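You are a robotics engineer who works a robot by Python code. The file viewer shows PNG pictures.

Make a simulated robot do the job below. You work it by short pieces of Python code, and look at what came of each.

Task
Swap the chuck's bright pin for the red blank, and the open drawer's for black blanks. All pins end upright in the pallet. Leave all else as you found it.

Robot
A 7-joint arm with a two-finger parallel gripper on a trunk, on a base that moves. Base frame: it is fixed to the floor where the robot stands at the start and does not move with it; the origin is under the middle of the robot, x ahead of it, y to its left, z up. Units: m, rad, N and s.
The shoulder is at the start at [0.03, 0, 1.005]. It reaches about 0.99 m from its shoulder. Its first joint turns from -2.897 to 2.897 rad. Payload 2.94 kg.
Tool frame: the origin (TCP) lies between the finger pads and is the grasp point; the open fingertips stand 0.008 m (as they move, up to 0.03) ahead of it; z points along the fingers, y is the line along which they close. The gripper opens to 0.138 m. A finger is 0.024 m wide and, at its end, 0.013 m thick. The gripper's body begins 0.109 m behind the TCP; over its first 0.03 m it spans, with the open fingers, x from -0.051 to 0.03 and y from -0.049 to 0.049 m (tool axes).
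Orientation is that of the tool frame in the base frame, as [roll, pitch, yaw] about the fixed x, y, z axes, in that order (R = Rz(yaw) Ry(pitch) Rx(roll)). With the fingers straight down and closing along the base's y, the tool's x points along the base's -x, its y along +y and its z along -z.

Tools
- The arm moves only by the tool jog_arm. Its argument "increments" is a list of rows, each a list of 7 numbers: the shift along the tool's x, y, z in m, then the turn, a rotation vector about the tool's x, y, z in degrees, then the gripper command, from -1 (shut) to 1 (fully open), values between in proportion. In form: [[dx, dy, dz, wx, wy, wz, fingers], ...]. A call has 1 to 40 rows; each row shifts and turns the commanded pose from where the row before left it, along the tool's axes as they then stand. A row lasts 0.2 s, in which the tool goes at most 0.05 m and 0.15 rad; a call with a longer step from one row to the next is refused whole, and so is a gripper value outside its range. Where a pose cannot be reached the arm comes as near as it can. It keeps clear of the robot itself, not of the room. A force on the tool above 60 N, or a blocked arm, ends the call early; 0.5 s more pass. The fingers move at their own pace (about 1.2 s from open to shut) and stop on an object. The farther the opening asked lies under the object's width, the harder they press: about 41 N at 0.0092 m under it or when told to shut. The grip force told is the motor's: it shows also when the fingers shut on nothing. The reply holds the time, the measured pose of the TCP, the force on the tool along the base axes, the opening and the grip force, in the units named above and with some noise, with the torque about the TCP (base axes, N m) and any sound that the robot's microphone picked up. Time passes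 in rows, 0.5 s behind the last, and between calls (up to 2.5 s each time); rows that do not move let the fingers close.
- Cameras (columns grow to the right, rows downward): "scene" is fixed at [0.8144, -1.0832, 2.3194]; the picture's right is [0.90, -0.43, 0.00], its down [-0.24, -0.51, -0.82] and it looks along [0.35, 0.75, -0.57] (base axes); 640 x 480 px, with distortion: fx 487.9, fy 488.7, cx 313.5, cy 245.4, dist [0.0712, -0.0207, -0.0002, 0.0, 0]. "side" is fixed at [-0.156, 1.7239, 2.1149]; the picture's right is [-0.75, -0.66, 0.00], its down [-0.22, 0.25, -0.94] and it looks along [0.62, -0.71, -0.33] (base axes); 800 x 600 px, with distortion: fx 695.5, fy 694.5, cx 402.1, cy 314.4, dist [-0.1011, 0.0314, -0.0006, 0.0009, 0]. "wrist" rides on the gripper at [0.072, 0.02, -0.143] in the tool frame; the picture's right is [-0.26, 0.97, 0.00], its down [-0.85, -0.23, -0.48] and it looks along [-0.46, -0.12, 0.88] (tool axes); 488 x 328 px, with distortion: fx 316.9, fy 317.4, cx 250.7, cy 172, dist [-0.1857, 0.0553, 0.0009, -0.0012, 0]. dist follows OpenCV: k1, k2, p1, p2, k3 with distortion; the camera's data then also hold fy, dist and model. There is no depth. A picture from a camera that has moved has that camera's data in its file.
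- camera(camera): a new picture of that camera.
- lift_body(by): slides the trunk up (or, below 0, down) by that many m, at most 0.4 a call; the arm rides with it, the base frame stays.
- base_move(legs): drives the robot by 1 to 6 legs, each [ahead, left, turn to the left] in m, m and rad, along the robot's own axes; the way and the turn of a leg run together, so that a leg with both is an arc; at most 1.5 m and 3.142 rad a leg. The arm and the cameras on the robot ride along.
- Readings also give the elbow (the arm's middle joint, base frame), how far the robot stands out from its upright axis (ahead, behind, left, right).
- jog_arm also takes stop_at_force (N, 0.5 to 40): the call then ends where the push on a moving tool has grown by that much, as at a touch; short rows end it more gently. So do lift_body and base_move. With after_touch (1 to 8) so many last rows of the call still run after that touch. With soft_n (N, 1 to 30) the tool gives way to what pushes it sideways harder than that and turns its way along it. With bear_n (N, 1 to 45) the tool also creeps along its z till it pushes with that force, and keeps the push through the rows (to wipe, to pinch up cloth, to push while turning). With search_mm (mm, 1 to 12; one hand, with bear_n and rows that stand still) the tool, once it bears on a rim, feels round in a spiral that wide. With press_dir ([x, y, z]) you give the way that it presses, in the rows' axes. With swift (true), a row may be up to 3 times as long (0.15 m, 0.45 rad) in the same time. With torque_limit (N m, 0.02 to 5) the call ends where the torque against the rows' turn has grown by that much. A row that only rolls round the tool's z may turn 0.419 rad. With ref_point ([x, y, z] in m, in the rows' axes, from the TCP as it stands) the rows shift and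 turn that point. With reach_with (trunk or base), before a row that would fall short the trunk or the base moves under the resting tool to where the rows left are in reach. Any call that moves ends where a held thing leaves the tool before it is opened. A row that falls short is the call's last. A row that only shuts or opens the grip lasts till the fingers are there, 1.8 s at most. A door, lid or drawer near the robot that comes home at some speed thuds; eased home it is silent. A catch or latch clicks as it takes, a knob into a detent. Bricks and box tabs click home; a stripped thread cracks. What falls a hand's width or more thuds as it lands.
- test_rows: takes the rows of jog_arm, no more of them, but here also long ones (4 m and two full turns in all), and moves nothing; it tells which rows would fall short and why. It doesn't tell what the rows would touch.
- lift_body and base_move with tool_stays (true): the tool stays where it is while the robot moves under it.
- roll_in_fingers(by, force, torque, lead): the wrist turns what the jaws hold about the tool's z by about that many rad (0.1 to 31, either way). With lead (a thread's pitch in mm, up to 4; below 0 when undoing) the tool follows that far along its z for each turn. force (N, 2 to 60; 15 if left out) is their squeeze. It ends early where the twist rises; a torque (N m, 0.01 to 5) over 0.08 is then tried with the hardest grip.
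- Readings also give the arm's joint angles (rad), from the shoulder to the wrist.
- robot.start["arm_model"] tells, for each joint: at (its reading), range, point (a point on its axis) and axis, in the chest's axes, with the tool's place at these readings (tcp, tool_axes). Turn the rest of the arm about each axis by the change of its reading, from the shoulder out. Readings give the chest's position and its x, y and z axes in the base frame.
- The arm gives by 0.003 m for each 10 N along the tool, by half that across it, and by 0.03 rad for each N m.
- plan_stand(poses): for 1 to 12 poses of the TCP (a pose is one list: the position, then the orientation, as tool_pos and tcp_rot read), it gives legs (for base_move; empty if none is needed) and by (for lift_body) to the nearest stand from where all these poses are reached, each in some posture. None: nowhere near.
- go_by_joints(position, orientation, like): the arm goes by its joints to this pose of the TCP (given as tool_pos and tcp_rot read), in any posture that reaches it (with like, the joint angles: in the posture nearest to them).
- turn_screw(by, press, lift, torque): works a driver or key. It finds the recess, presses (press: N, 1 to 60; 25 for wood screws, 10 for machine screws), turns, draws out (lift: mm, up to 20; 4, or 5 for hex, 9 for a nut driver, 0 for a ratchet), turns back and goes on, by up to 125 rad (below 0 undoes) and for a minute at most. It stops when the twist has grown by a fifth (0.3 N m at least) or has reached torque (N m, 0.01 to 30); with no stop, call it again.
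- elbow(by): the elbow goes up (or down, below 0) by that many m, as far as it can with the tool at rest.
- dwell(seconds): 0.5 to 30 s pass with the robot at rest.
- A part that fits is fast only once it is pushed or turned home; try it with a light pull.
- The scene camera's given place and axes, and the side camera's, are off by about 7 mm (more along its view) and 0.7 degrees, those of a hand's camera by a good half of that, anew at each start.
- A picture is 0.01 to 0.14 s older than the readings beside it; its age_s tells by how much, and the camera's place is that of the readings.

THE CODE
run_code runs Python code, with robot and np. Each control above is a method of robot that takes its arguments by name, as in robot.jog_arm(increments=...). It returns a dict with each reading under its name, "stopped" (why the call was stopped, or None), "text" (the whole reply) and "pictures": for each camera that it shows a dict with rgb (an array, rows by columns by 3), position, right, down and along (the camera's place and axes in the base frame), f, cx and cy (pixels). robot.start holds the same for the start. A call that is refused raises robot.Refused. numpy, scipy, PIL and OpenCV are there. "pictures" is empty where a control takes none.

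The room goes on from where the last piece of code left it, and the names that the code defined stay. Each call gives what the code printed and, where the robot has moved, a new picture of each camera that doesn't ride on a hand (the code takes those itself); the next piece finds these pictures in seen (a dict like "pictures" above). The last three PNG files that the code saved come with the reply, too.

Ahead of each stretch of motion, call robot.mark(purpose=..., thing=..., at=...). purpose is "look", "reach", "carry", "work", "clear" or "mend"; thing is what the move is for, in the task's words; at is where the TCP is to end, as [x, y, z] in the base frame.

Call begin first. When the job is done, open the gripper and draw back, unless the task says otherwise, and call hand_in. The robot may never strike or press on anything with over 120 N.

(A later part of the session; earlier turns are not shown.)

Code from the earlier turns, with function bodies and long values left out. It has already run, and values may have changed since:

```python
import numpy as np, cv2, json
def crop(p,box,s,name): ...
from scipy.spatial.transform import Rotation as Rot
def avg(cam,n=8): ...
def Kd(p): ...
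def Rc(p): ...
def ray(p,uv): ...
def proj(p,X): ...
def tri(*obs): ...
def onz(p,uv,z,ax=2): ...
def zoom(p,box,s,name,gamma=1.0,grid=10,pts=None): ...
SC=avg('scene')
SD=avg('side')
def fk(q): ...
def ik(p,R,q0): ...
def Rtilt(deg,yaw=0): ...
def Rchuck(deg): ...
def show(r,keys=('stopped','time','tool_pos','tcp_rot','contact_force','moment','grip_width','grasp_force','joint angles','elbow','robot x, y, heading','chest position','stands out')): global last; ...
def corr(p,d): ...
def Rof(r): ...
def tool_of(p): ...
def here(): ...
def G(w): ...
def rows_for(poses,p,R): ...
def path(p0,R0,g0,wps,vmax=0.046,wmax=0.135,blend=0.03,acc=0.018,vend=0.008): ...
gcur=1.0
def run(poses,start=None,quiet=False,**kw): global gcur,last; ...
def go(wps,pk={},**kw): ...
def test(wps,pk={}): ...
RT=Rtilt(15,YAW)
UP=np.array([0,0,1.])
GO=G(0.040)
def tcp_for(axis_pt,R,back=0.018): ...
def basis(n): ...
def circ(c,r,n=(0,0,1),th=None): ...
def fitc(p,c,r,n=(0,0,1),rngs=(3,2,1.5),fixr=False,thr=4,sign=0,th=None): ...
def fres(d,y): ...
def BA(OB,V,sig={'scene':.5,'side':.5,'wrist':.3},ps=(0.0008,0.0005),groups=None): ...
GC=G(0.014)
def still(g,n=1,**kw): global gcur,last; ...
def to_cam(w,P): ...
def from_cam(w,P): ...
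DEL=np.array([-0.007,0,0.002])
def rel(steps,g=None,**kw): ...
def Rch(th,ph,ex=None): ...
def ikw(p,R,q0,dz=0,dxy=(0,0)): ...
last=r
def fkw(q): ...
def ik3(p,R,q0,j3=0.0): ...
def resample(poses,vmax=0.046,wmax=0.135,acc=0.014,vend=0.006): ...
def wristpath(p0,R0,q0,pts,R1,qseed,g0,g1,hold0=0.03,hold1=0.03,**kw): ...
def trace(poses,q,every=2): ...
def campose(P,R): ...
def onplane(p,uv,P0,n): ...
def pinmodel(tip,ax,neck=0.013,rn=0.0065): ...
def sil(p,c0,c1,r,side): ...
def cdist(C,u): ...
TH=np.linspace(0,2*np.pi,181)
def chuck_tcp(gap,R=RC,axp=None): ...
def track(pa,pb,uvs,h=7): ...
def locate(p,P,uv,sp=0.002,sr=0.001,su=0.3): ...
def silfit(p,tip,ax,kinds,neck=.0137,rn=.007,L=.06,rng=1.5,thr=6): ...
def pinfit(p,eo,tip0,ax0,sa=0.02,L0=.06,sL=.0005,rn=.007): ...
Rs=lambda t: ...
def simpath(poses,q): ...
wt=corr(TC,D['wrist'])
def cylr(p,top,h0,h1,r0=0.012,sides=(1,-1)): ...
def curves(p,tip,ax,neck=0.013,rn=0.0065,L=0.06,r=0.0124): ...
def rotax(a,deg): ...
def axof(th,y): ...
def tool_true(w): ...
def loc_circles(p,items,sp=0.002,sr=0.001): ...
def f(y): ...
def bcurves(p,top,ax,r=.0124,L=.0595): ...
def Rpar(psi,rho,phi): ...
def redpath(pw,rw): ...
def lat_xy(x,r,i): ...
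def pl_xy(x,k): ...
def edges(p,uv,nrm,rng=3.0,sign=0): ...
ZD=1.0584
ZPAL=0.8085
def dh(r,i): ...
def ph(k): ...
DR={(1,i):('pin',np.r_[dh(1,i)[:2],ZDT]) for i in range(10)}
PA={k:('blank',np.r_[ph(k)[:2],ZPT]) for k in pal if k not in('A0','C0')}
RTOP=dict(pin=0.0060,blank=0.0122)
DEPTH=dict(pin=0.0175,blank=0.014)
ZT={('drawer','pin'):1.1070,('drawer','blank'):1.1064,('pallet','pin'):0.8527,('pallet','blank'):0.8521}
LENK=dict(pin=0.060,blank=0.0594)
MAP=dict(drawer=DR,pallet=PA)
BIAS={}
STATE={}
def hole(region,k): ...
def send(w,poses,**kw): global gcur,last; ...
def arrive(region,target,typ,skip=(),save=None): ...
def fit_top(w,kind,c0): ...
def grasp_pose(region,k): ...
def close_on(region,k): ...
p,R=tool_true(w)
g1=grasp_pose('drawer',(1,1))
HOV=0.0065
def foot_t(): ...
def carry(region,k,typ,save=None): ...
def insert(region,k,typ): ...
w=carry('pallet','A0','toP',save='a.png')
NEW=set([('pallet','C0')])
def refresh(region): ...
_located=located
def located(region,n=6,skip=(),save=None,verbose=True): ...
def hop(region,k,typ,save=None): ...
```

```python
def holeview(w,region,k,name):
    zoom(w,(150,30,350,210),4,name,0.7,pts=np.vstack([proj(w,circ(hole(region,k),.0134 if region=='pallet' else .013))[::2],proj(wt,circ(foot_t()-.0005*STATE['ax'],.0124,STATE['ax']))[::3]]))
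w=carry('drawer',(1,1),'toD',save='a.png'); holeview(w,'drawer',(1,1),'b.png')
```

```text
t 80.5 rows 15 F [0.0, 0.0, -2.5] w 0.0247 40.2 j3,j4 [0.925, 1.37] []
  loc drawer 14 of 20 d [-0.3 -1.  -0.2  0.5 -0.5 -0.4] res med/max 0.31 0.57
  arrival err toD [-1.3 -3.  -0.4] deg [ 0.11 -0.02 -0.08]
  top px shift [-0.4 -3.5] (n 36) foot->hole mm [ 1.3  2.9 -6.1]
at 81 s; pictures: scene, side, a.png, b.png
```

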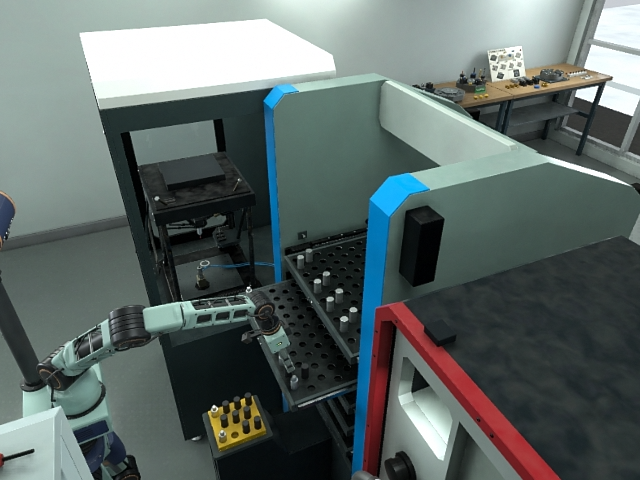

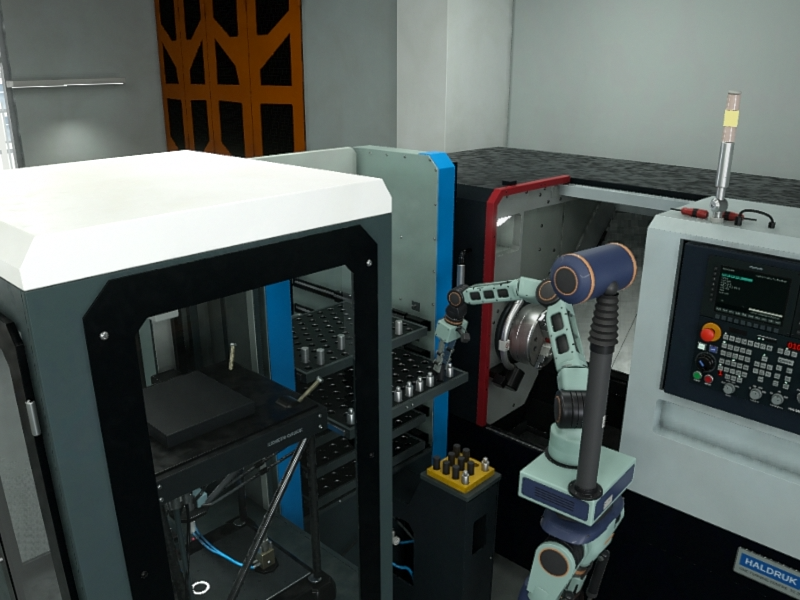

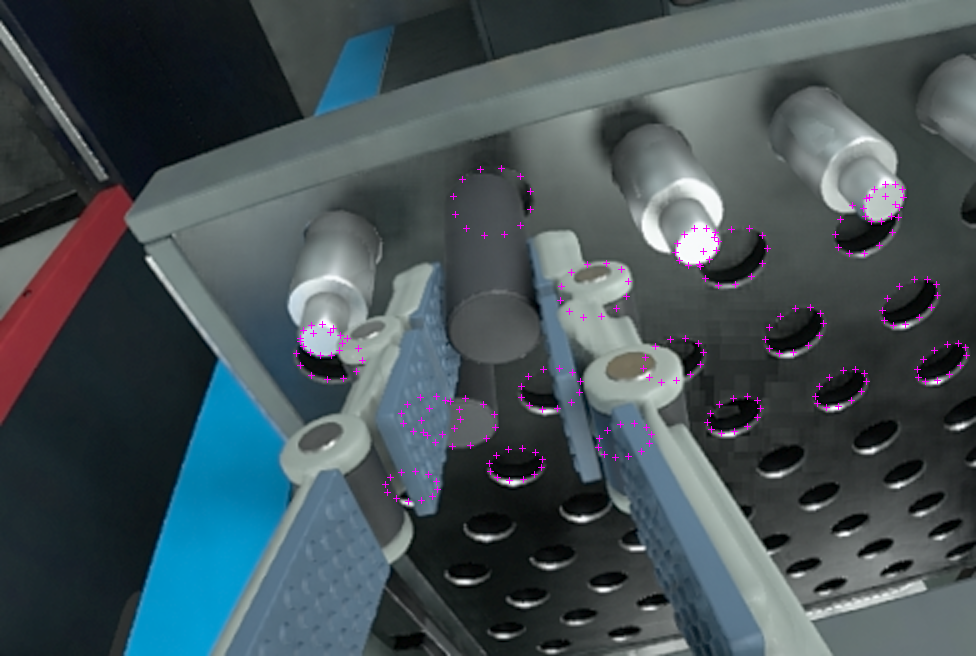

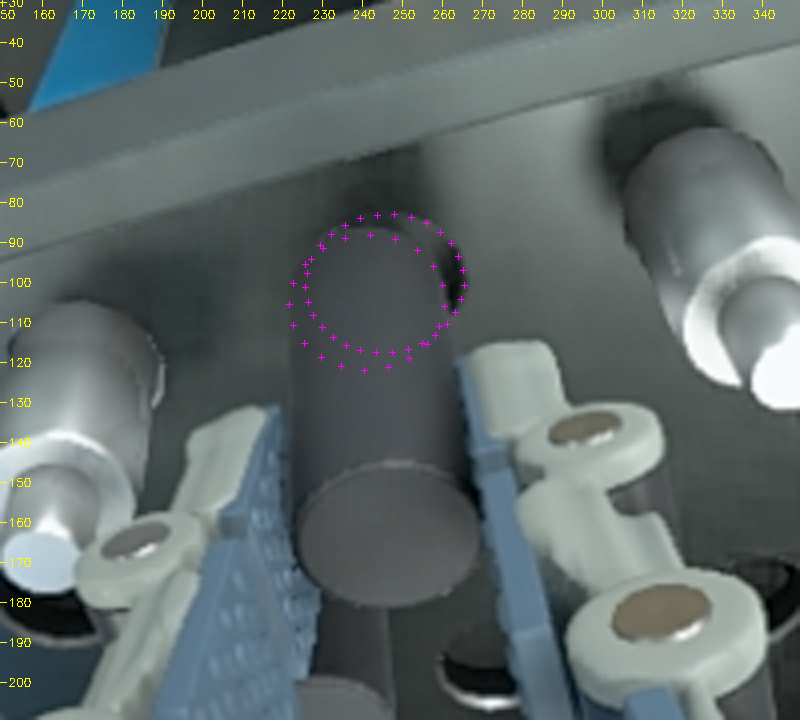

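```python
Cn=avg('scene',8); Sn=avg('side',8)
print('pallet corner shift, scene',(track(SC,Cn,[(218.5,448),(265,430),(207,410.5)],4)-[(218.5,448),(265,430),(207,410.5)]).round(2).tolist(),'side',(track(SD,Sn,[(494.3,469),(465,490),(426,470)],4)-[(494.3,469),(465,490),(426,470)]).round(2).tolist())
def refit_hand(region,k):
    w=STATE['w']; pt=dict(wt); pt['rgb']=w['rgb']; kind=STATE['kind']; top0,ax0=STATE['top'],STATE['ax']; L=LENK[kind]
    best=None
    for s0 in (0,0.002,0.004,0.006):
        try: c,r,md,n,e=fitc(pt,top0+s0*ax0,RTOP[kind],-ax0,rngs=(2,1.2,1.0),thr=3)
        except Exception: continue
        if abs(r-RTOP[kind])<0.0008 and (best is None or n>best[0]): best=(n,proj(pt,c)[0])
    n,uv=best; assert n>=25,n
    ss=np.linspace(-0.003,0.009,241); dd=np.linalg.norm(proj(wt,top0+ss[:,None]*ax0)-uv,axis=1); s=ss[dd.argmin()]
    if abs(s)<0.0008: s=0.0
    C=proj(pt,circ(top0+(s+L-.0005)*ax0,.0124,ax0,TH)); m=np.where(C[:,1]<C[:,1].min()+4)[0][::2]; tg=np.gradient(C,axis=0); tg/=np.linalg.norm(tg,axis=1)[:,None]; nr=np.c_[tg[:,1],-tg[:,0]]
    e,st_=edges(pt,C[m],nr[m],2.5); dv=np.median((e-C[m])[st_>2,1]) if (st_>2).sum()>4 else np.nan
    print('  slide mm',round(s*1e3,1),'off-line px',dd.min().round(1),'foot arc px',round(float(dv),1))
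    STATE['top']=top0+s*ax0; p,R=tool_true(w); STATE['off']=hole(region,k)-(p+R@foot_t()); print('  foot->hole mm',(STATE['off']*1e3).round(1))
    return dd.min(),dv
refit_hand('drawer',(1,1)); w=STATE['w']
zoom(w,(205,70,285,190),8,'b.png',0.5,pts=np.vstack([proj(wt,v[::8]) for v in bcurves(wt,STATE['top'],STATE['ax']).values()]))
```

```text
pallet corner shift, scene [[0.27, -0.14], [0.07, -0.01], [4.73, -5.54]] side [[-0.8, -0.39], [-0.52, -0.34], [0.02, -0.09]]
  slide mm 2.7 off-line px 0.1 foot arc px -0.2
  foot->hole mm [ 1.3  2.9 -3.4]
at 81 s; pictures: b.png
```

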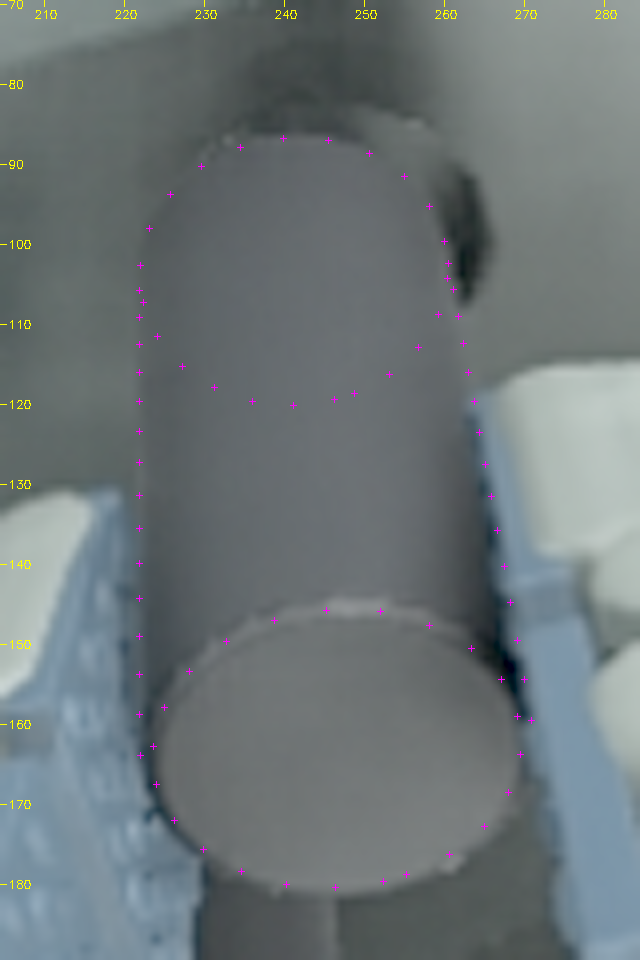

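```python
insert('drawer',(1,1),'inD')
hop('drawer',(1,2),'hopD',save='a.png')
close_on('drawer',(1,2))
```

```text
t 82.4 rows 8 F [0.3, -0.5, 0.5] w 0.0247 40.3 j3,j4 [0.904, 1.386] []
  loc drawer 14 of 19 d [-0.  -1.1 -0.1 -0.2  0.7 -1.2] res med/max 0.35 1.31
  foot vs hole mm [  1.    0.6 -12.9]
t 84.9 rows 8 F [-0.5, 0.4, -0.3] w 0.0391 0.1 j3,j4 [0.887, 1.456] []
  loc drawer 16 of 22 d [-0.   0.1 -1.5 -1.3  0.1  0.1] res med/max 0.34 0.89
  arrival err hopD [-0.1 -0.5 -1.3] deg [ 0.15  0.16 -0.14]
  part in fingers (tool mm) [-0.5  0.4 -1.2]
t 85.7 rows 1 F [-0.5, 0.5, 0.6] w 0.0245 40.3 j3,j4 [0.887, 1.456] ['mean force: [-0.21, -0.11, -0.21]']
  loc drawer 16 of 21 d [-0.  -0.3 -1.1 -1.4  0.1  0.2] res med/max 0.3 1.54
  held pin top in tool [-5.  -0.  -0.1] px [248.8 176.1]
at 86 s; pictures: scene, side, a.png
```

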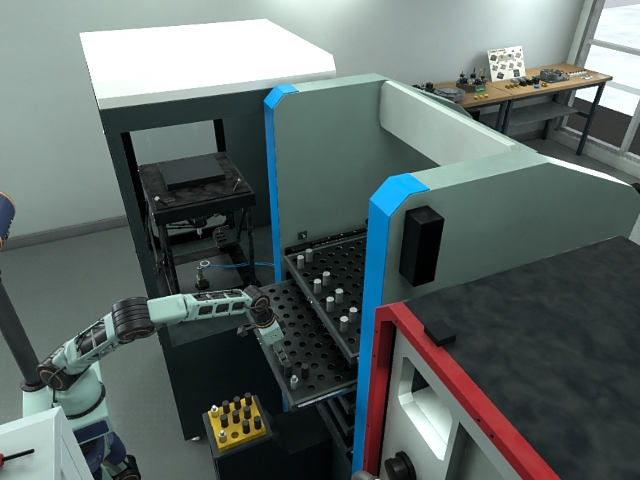

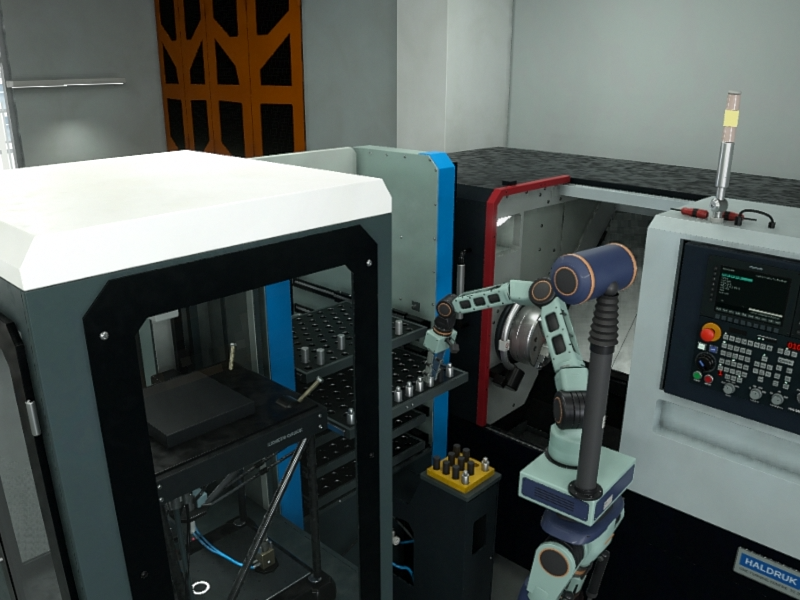

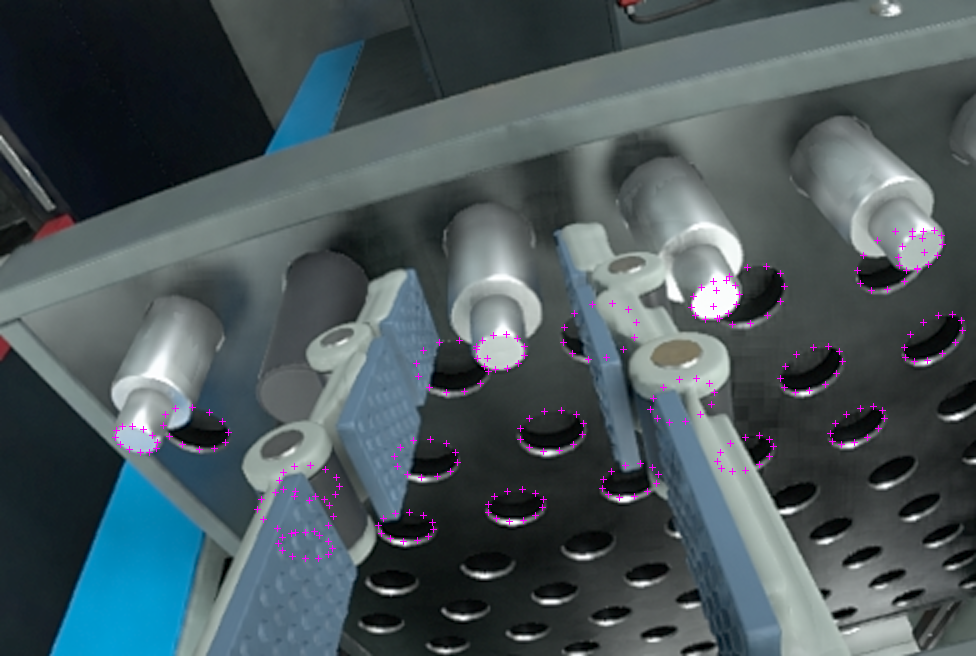

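```python
DOBS=[]
def carry(region,k,typ,save=None):
    w=STATE['w']; p,R=tool_true(w); H=hole(region,k)
    tgt=H+HOV*UP-RT@foot_t(); hv=tgt-BIAS.get(typ,np.zeros(3)); g=gcur
    if region=='pallet':
        pre=[0.004,0.011]
        wps=[(p+0.062*UP,R,g,0.025),(np.array([1.105,p[1]+0.25*(hv[1]-p[1]),1.16]),RT,g,0.06),(hv+0.08*UP,RT,g,0.035),(hv,RT,g)]
    elif p[2]<1.0:
        pre=[0.004,0.010,0.017]
        wps=[(p+0.08*UP,R,g,0.031),(np.array([1.10,hv[1]+0.22*(p[1]-hv[1]),1.175]),RT,g,0.07),(hv+0.058*UP,RT,g,0.03),(hv,RT,g)]
    else:
        pre=[0.004,0.011]
        wps=[(p+0.078*UP,R,g,0.018),(hv+0.062*UP,RT,g,0.018),(hv,RT,g)]
    ps=[(p+z*UP,R,g) for z in pre]+path(p+pre[-1]*UP,R,g,wps,acc=0.013,vend=0.005)
    t=robot.test_rows(increments=rows_for(ps,p,R))['text']; assert 'every row' in t,t
    name={'pin':"drawer's bright pin",'blank':'black blank'}[STATE['kind']]
    robot.mark(purpose='carry',thing=name,at=(tgt-(HOV+(0.0155 if region=='pallet' else 0.012))*UP).tolist())
    r=send(w,ps); assert r['stopped'] is None and 0.0235<r['grip_width']<0.026
    w,e=arrive(region,tgt,typ,skip=(k,),save=save)
    if region=='drawer': DOBS.append(w)
    STATE['fit']=refit_hand(region,k); refresh(region)
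    return w
w=carry('pallet','A1','toP',save='a.png'); holeview(w,'pallet','A1','b.png')
```

```text
t 89.4 rows 16 F [0.7, 0.1, -1.7] w 0.0245 39.8 j3,j4 [-0.009, 2.194] []
  loc pallet 10 of 10 d [-0.2 -0.5  1.4 -1.3 -0.5  0.5] res med/max 0.25 1.4
  arrival err toP [-0.3  0.9 -0.5] deg [-0.26  0.15 -0.08]
  slide mm 1.6 off-line px 0.1 foot arc px 0.3
  foot->hole mm [ 0.4 -0.6 -4.5]
at 89 s; pictures: scene, side, a.png, b.png
```

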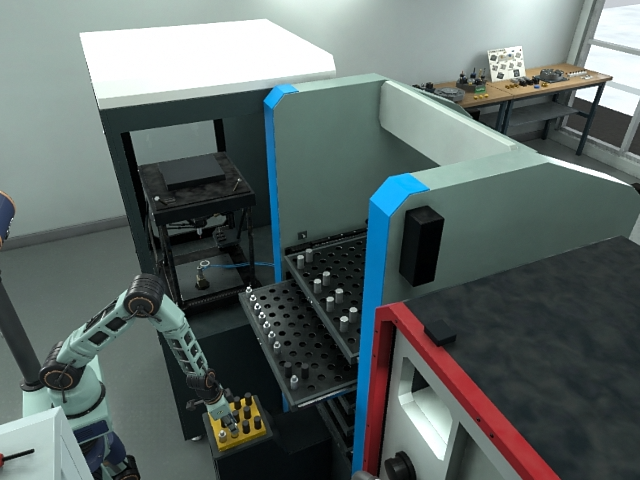

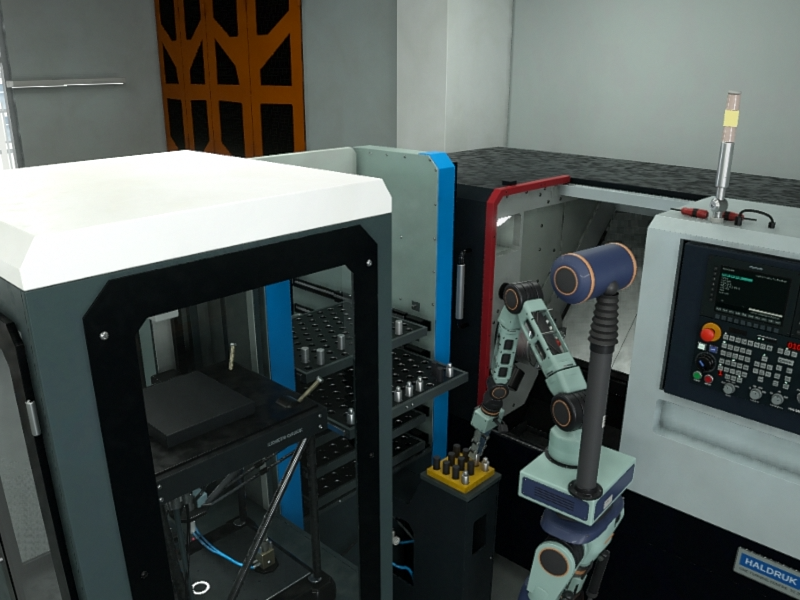

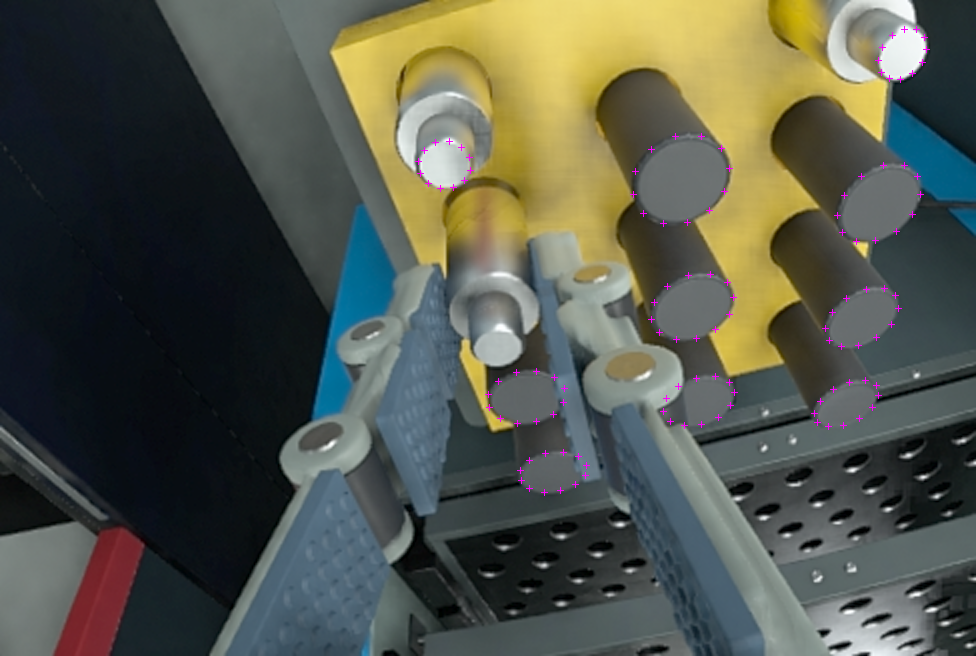

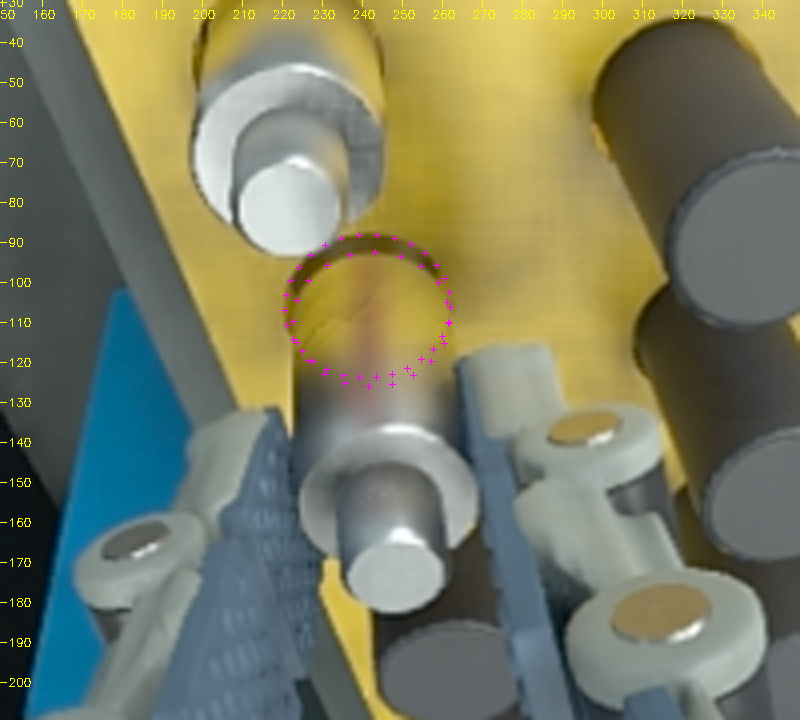

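```python
DEPTH['pin']=0.0195; GO=G(0.038)
def hop(region,k,typ,save=None):
    w=STATE['w']; p,R=tool_true(w); tgt=grasp_pose(region,k); g=tgt-BIAS.get(typ,np.zeros(3)); NEW.add(STATE['placed'])
    zc=ZT[region,'pin']+0.029+0.016; g0=G(0.0345)
    ps=[(p,R,g0)]+[(a,b,g0 if i<1 else GO) for i,(a,b,c) in enumerate(path(p,R,g0,[(np.r_[p[:2],zc],R,GO,0.016),(np.r_[g[:2],zc],RT,GO,0.016),(g,RT,GO)],acc=0.011,vend=0.004,vmax=0.04))]
    robot.mark(purpose='reach',thing={'pin':"drawer's bright pin",'blank':'black blank'}[MAP[region][k][0]],at=tgt.tolist())
    r=send(w,ps); assert r['stopped'] is None and np.linalg.norm(r['contact_force'])<3
    arrive(region,tgt,typ,save=save); refresh(region)
insert('pallet','A1','inP')
hop('pallet','A2','hopP',save='a.png')
close_on('pallet','A2')
w=STATE['w']; p,R=tool_true(w)
robot.mark(purpose='carry',thing='black blank',at=(dh(1,2)+0.05*UP).tolist())
r=send(w,[(p+z*UP,R,gcur) for z in (0.004,0.010,0.017,0.023)])
w=STATE['w']=located('pallet',skip=('A2',)); print((tool_true(w)[0]-p)*1e3); refit_hand('pallet','A2')
```

```text
t 90.8 rows 9 F [-0.6, 0.2, -1.4] w 0.0245 39.6 j3,j4 [-0.019, 2.187] ['stopped in row 5: the force on the tool changed by as much a']
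  loc pallet 10 of 10 d [-0.3 -0.4  0.4 -0.5 -0.8  0.1] res med/max 0.19 1.38
  foot vs hole mm [-0.1 -2.1  0.4]
Traceback (most recent call last):
  File "code63", line 9, in <module>
    insert('pallet','A1','inP')
    ~~~~~~^^^^^^^^^^^^^^^^^^^^^
  File "code57", line 28, in insert
    assert -e[2]>dep-0.003,'not in'
           ^^^^^^^^^^^^^^^
AssertionError: not in
at 91 s; pictures: scene, side
```

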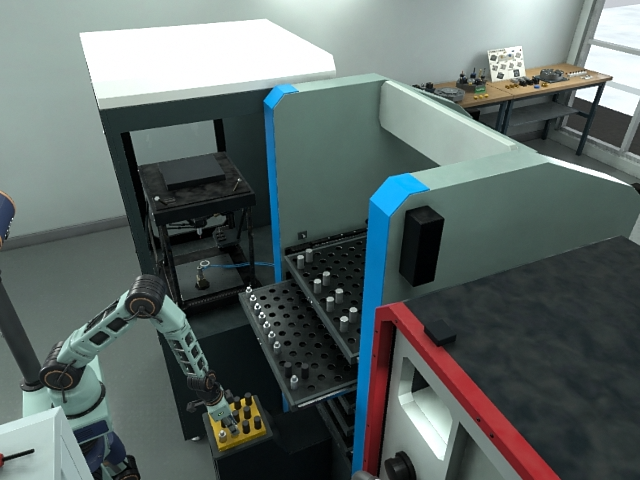

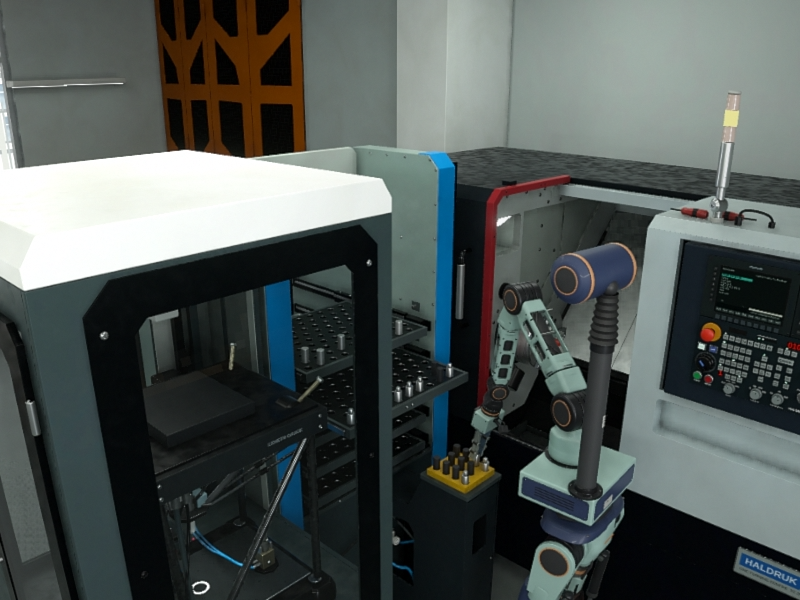

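```python
print(last['text'])
refit_hand('pallet','A1'); w=STATE['w']; p,R=tool_true(w); print(np.degrees(Rot.from_matrix(R@RT.T).as_rotvec()),p,here()[0])
zoom(w,(200,70,290,195),8,'b.png',0.8,pts=np.vstack([proj(w,circ(ph('A1'),.0134))[::2],proj(wt,circ(foot_t()-.0005*STATE['ax'],.0124,STATE['ax']))[::3]]))
for k,uv in w['obs'].items():
    c=PA[k][1]; print(k,((onz(w,uv,c[2])-c)*1e3).round(1)[:2],end='; ')
```

```text
time: 90.8
tool_pos: [1.01, -0.0211, 0.869]
tcp_rot: [-3.139, 0.26, 3.105]
contact_force: [-0.6, 0.2, -1.4]
moment: [-0.02, 0.03, 0.02]
grip_width: 0.0245
grasp_force: 39.6
joint angles: [0.387, 0.754, -0.019, 2.187, -1.147, -0.106, 0.808]
elbow: [0.847, 0.0244, 1.4653]
joints allow a turn about the tool's z of: [5.061, -4.363]
trunk travel left (down, up): [-0.45, 0.004]
robot x, y, heading: [0.5643, 0.1225, 0.011]
stands out: [0.465, 0.283, 0.283, 0.283]
chest position: [0.564, 0.1253, 1.2297]
chest axes: [[0.9999, 0.0141, -0.0002], [-0.0141, 0.9999, -0.0001], [0.0002, 0.0001, 1.0]]
stopped in row 5: the force on the tool changed by as much as was asked; the commanded pose now lies on the row's line, as far along as the tool got
  slide mm 0.0 off-line px 0.1 foot arc px 0.2
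  foot->hole mm [ 0.1  2.1 -0.4]
[-0.2221  0.1076 -0.0523] [ 1.0101 -0.0214  0.869 ] [ 1.0107 -0.0212  0.8697]
A2 [ 0.1 -0.1]; A3 [ 0.3 -0.2]; B0 [-0.3  0.6]; B1 [-0.   0.2]; B2 [ 0.  -0.1]; C1 [0.1 0. ]; C2 [ 0.1 -0.1]; C3 [-0.2 -0.1]; C0 [ 0.  -0.1]; A0 [-0.   0.1];
at 91 s; pictures: b.png
```

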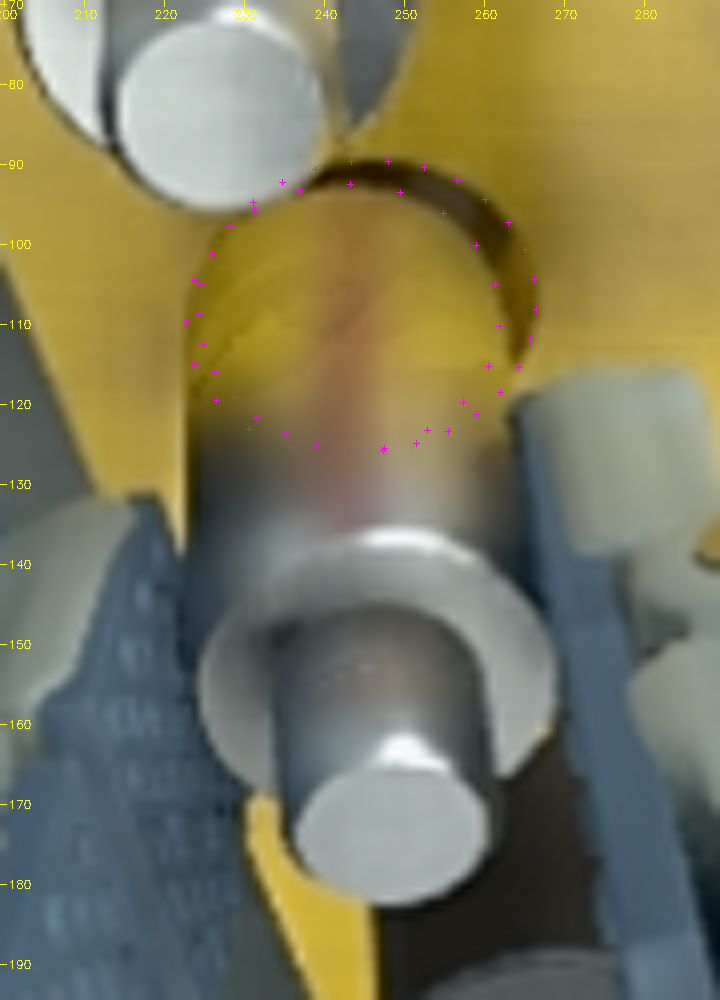

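```python
def shrink(v,db=0.0007): return np.sign(v)*np.maximum(np.abs(v)-db,0)
def insert(region,k,typ=None,mend=False):
    w=STATE['w']; p,R=tool_true(w); off=STATE['off']; h=-off[2]; dep=0.0155 if region=='pallet' else 0.0125
    assert np.linalg.norm(off[:2])<0.006 and -0.002<h<0.012
    lat=np.r_[shrink(off[:2]),0]
    if mend or h<0.002: first=[(0.4,min(h-0.0012,0)),(1,min(h-0.0012,0))]
    else: first=[(0.6,max(h-0.004,0.0005)),(1,max(h-0.0018,0.001))]
    zs=first+[(1,z) for z in [h+0.0008]+list(np.linspace(h+0.0008,h+dep-0.002,4)[1:])+[h+dep,h+dep+0.0015,h+dep+0.003]]
    r=send(w,[(p+a*lat-z*UP,R,gcur) for a,z in zs],stop_at_force=4)
    w=located(region,skip=(k,)); STATE['w']=w; p2,R=tool_true(w); e=p2+R@foot_t()-hole(region,k); print('  cmd lat',(lat[:2]*1e3).round(1),'got',((p2-p)[:2]*1e3).round(1),'foot vs hole mm',(e*1e3).round(1))
    assert -e[2]>dep-0.003,'not in'
    kind=STATE['kind']; top=p2+R@STATE['top']; MAP[region][k]=(kind,np.r_[top[:2],ZT[region,kind]]); STATE['placed']=(region,k)
robot.mark(purpose='mend',thing="drawer's bright pin",at=(p+[0,0.002,-0.016]).tolist())
insert('pallet','A1',mend=True)
hop('pallet','A2','hopP',save='a.png')
close_on('pallet','A2')
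w=STATE['w']; p,R=tool_true(w)
robot.mark(purpose='carry',thing='black blank',at=(dh(1,2)+0.05*UP).tolist())
r=send(w,[(p+z*UP,R,gcur) for z in (0.004,0.010,0.017,0.023)])
w=STATE['w']=located('pallet',skip=('A2',)); print((tool_true(w)[0]-p)*1e3); refit_hand('pallet','A2')
```

```text
t 93.0 rows 9 F [-0.5, 0.3, -1.8] w 0.0245 39.2 j3,j4 [-0.105, 2.175] ['stopped in row 9: the force on the tool changed by as much a']
  loc pallet 10 of 10 d [-0.1 -0.4  1.1 -1.5 -0.   0.1] res med/max 0.18 1.16
  cmd lat [0.  1.4] got [0.4 2.9] foot vs hole mm [  0.2   0.9 -15.5]
t 95.3 rows 8 F [0.1, 0.5, 0.0] w 0.0381 0.0 j3,j4 [0.209, 2.042] []
  loc pallet 7 of 8 d [-0.1 -0.2  0.5 -0.6  0.5  0.5] res med/max 0.31 0.76
  arrival err hopP [ 0.5 -1.8 -0.6] deg [ 0.1  -0.05  0.41]
  placed A1 pin top vs hole mm [0.4 1. ]
  part in fingers (tool mm) [ 0.4  1.8 -0.7]
t 96.2 rows 2 F [-0.3, 0.1, 0.3] w 0.0247 40.9 j3,j4 [0.188, 2.047] []
  loc pallet 7 of 8 d [-0.2 -0.3  0.4 -0.1 -0.5  0.6] res med/max 0.28 0.97
  held blank top in tool [-3.5 -0.2  4. ] px [247.7 169.6]
t 97.4 rows 4 F [-0.7, -0.7, -2.3] w 0.0247 40.8 j3,j4 [0.347, 2.066] []
  loc pallet 7 of 7 d [ 0.1 -0.4  1.6  0.1  0.9 -0. ] res med/max 0.52 0.61
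[-0.2128  0.2823 23.9777]
  slide mm 0.0 off-line px 0.3 foot arc px 0.5
  foot->hole mm [ 0.7 -1.1 -8.2]
at 97 s; pictures: scene, side, a.png
```

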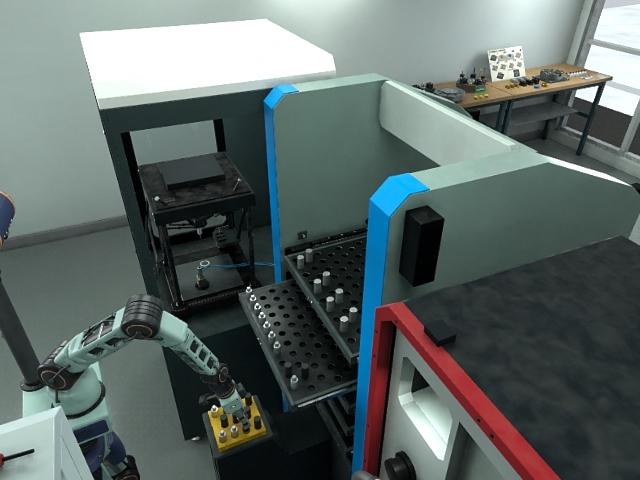

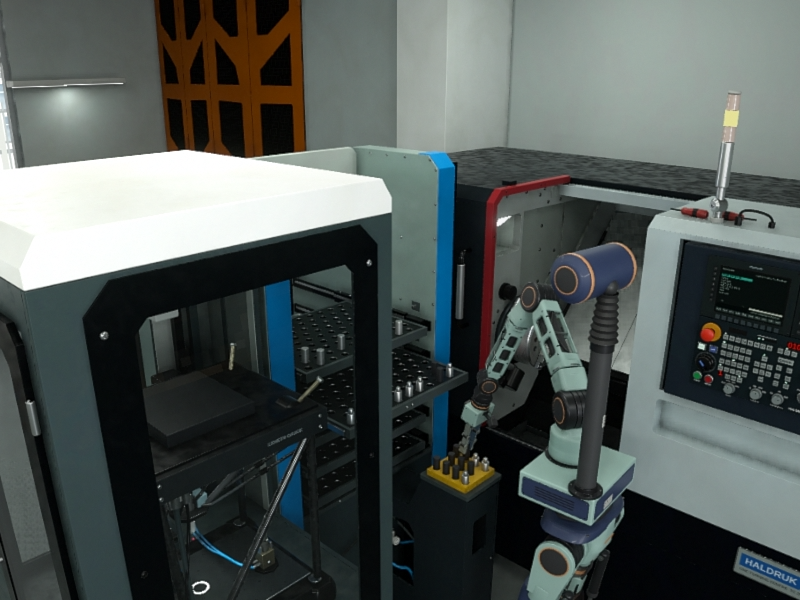

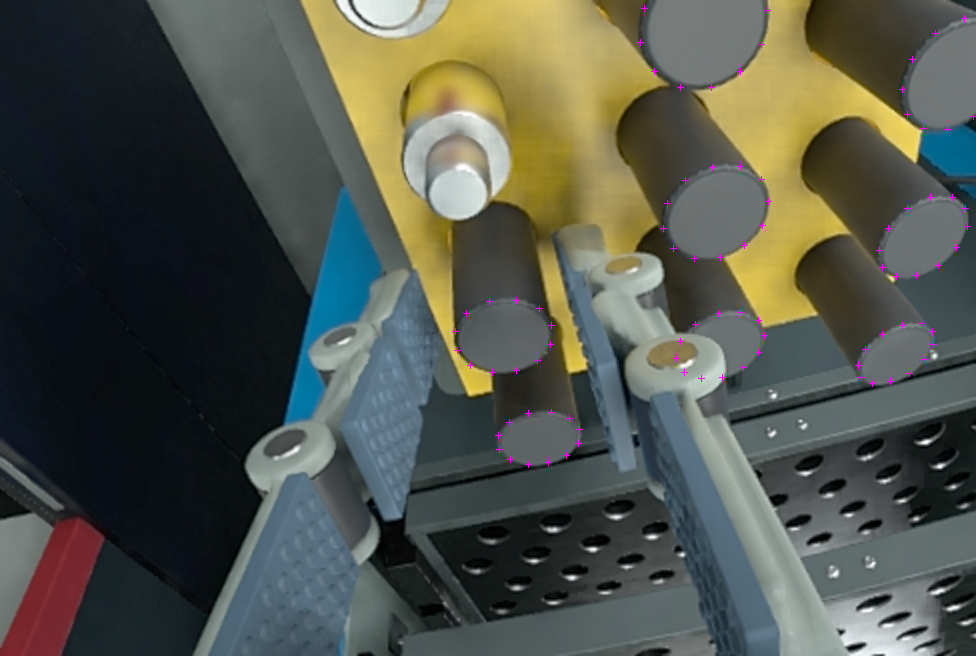

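```python
def carry(region,k,typ,save=None,lifted=0.0,vmax=0.046,acc=0.013):
    w=STATE['w']; p,R=tool_true(w); H=hole(region,k); pb=p-lifted*UP
    tgt=H+HOV*UP-RT@foot_t(); hv=tgt-BIAS.get(typ,np.zeros(3)); g=gcur
    if region=='pallet':
        pre=[0.004,0.011]
        wps=[(pb+0.062*UP,R,g,0.025),(np.array([1.105,p[1]+0.25*(hv[1]-p[1]),1.16]),RT,g,0.06),(hv+0.08*UP,RT,g,0.035),(hv,RT,g)]
    elif p[2]<1.0:
        pre=[0.004,0.010,0.017]
        wps=[(pb+0.08*UP,R,g,0.031),(np.array([1.10,hv[1]+0.22*(p[1]-hv[1]),1.175]),RT,g,0.07),(hv+0.058*UP,RT,g,0.03),(hv,RT,g)]
    else:
        pre=[0.004,0.011]
        wps=[(pb+0.078*UP,R,g,0.018),(hv+0.062*UP,RT,g,0.018),(hv,RT,g)]
    if lifted: pre=[]
    ps=[(p+z*UP,R,g) for z in pre]+path(p+(pre[-1] if pre else 0)*UP,R,g,wps,acc=acc,vend=0.005,vmax=vmax)
    t=robot.test_rows(increments=rows_for(ps,p,R))['text']; assert 'every row' in t,t
    name={'pin':"drawer's bright pin",'blank':'black blank'}[STATE['kind']]
    robot.mark(purpose='carry',thing=name,at=(tgt-(HOV+(0.0155 if region=='pallet' else 0.012))*UP).tolist())
    r=send(w,ps); assert r['stopped'] is None and 0.0235<r['grip_width']<0.026
    w,e=arrive(region,tgt,typ,skip=(k,),save=save)
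    if region=='drawer': DOBS.append(w)
    STATE['fit']=refit_hand(region,k); refresh(region)
    return w
w=carry('drawer',(1,2),'toD',save='a.png',lifted=0.024); holeview(w,'drawer',(1,2),'b.png')
```

```text
t 100.6 rows 14 F [-0.4, -0.1, -2.1] w 0.0247 40.6 j3,j4 [0.939, 1.433] []
  loc drawer 14 of 23 d [-0.3 -0.9 -0.5  0.2  0.3 -0.7] res med/max 0.34 0.55
  arrival err toD [ 0.3  0.4 -0.4] deg [-0.07  0.08 -0.16]
  slide mm 0.0 off-line px 0.1 foot arc px 0.3
  foot->hole mm [-0.2 -0.3 -6.1]
at 101 s; pictures: scene, side, a.png, b.png
```

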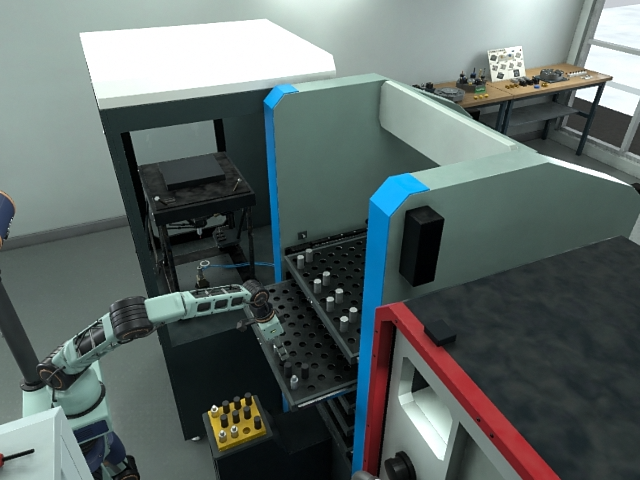

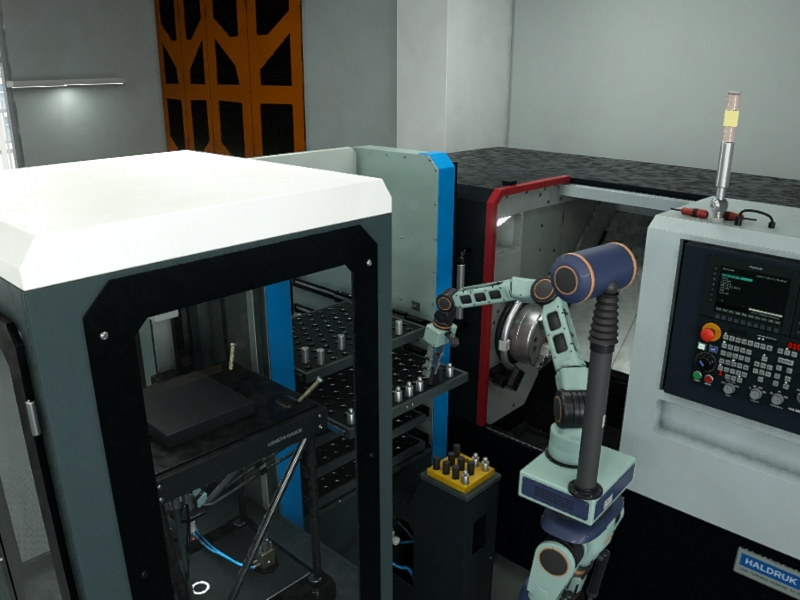

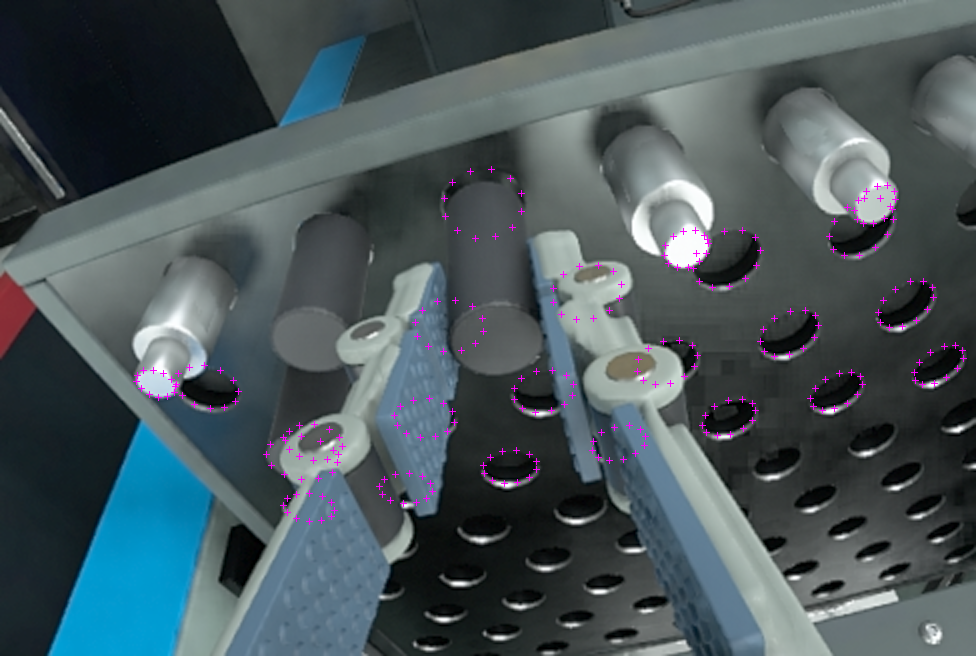

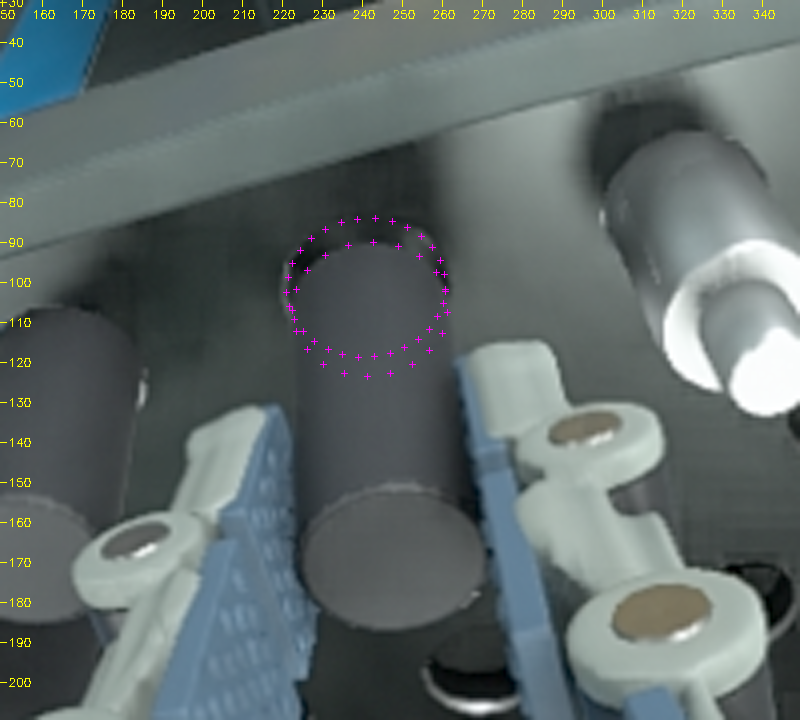

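```python
def ok_to_insert():
    dl,dv=STATE['fit']; assert dl<1.0 and not abs(dv)>1.2,('hand fit',dl,dv)
def half(place,pick,dest):
    rg=place[0]; ok_to_insert(); insert(*place); hop(*pick,'hopD' if rg=='drawer' else 'hopP'); close_on(*pick)
    w=carry(*dest,'toP' if dest[0]=='pallet' else 'toD',save='a.png'); holeview(w,*dest,'b.png')
half(('drawer',(1,2)),('drawer',(1,3)),('pallet','A2'))
```

```text
t 102.7 rows 9 F [-0.3, 0.3, 1.9] w 0.0247 40.9 j3,j4 [0.937, 1.456] []
  loc drawer 12 of 22 d [-0.5 -0.5 -0.3 -0.4  0.8 -0.5] res med/max 0.42 0.81
  cmd lat [-0. -0.] got [-0.7 -0.4] foot vs hole mm [ -0.4  -0.1 -11.9]
t 105.8 rows 8 F [0.4, -0.5, 0.2] w 0.038 0.1 j3,j4 [0.918, 1.504] []
  loc drawer 15 of 24 d [-0.8 -0.4 -0.7 -1.3  0.7  0.1] res med/max 0.35 0.94
  arrival err hopD [ 0.2 -1.  -2. ] deg [-0.23 -0.34 -0.21]
  placed (1, 1) blank top vs hole mm [-0.2  0.4]
  part in fingers (tool mm) [-0.2  1.  -2. ]
t 106.8 rows 2 F [-0.1, -0.2, -0.3] w 0.0248 40.8 j3,j4 [0.92, 1.506] []
  loc drawer 13 of 24 d [-0.4 -1.  -1.5 -1.6 -1.3 -1. ] res med/max 0.39 0.69
  held pin top in tool [-5.9 -0.1 -1.3] px [249.1 178.9]
t 110.4 rows 16 F [-0.2, -0.9, -1.8] w 0.0248 40.5 j3,j4 [0.33, 2.059] []
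  loc pallet 7 of 7 d [-0.  -0.3  0.9 -1.1 -0.8 -0.8] res med/max 0.2 1.39
  arrival err toP [ 0.4  1.3 -0.5] deg [0.17 0.02 0.32]
  slide mm 0.0 off-line px 0.2 foot arc px 0.1
  foot->hole mm [-0.3 -1.5 -6. ]
at 110 s; pictures: scene, side, a.png, b.png
```

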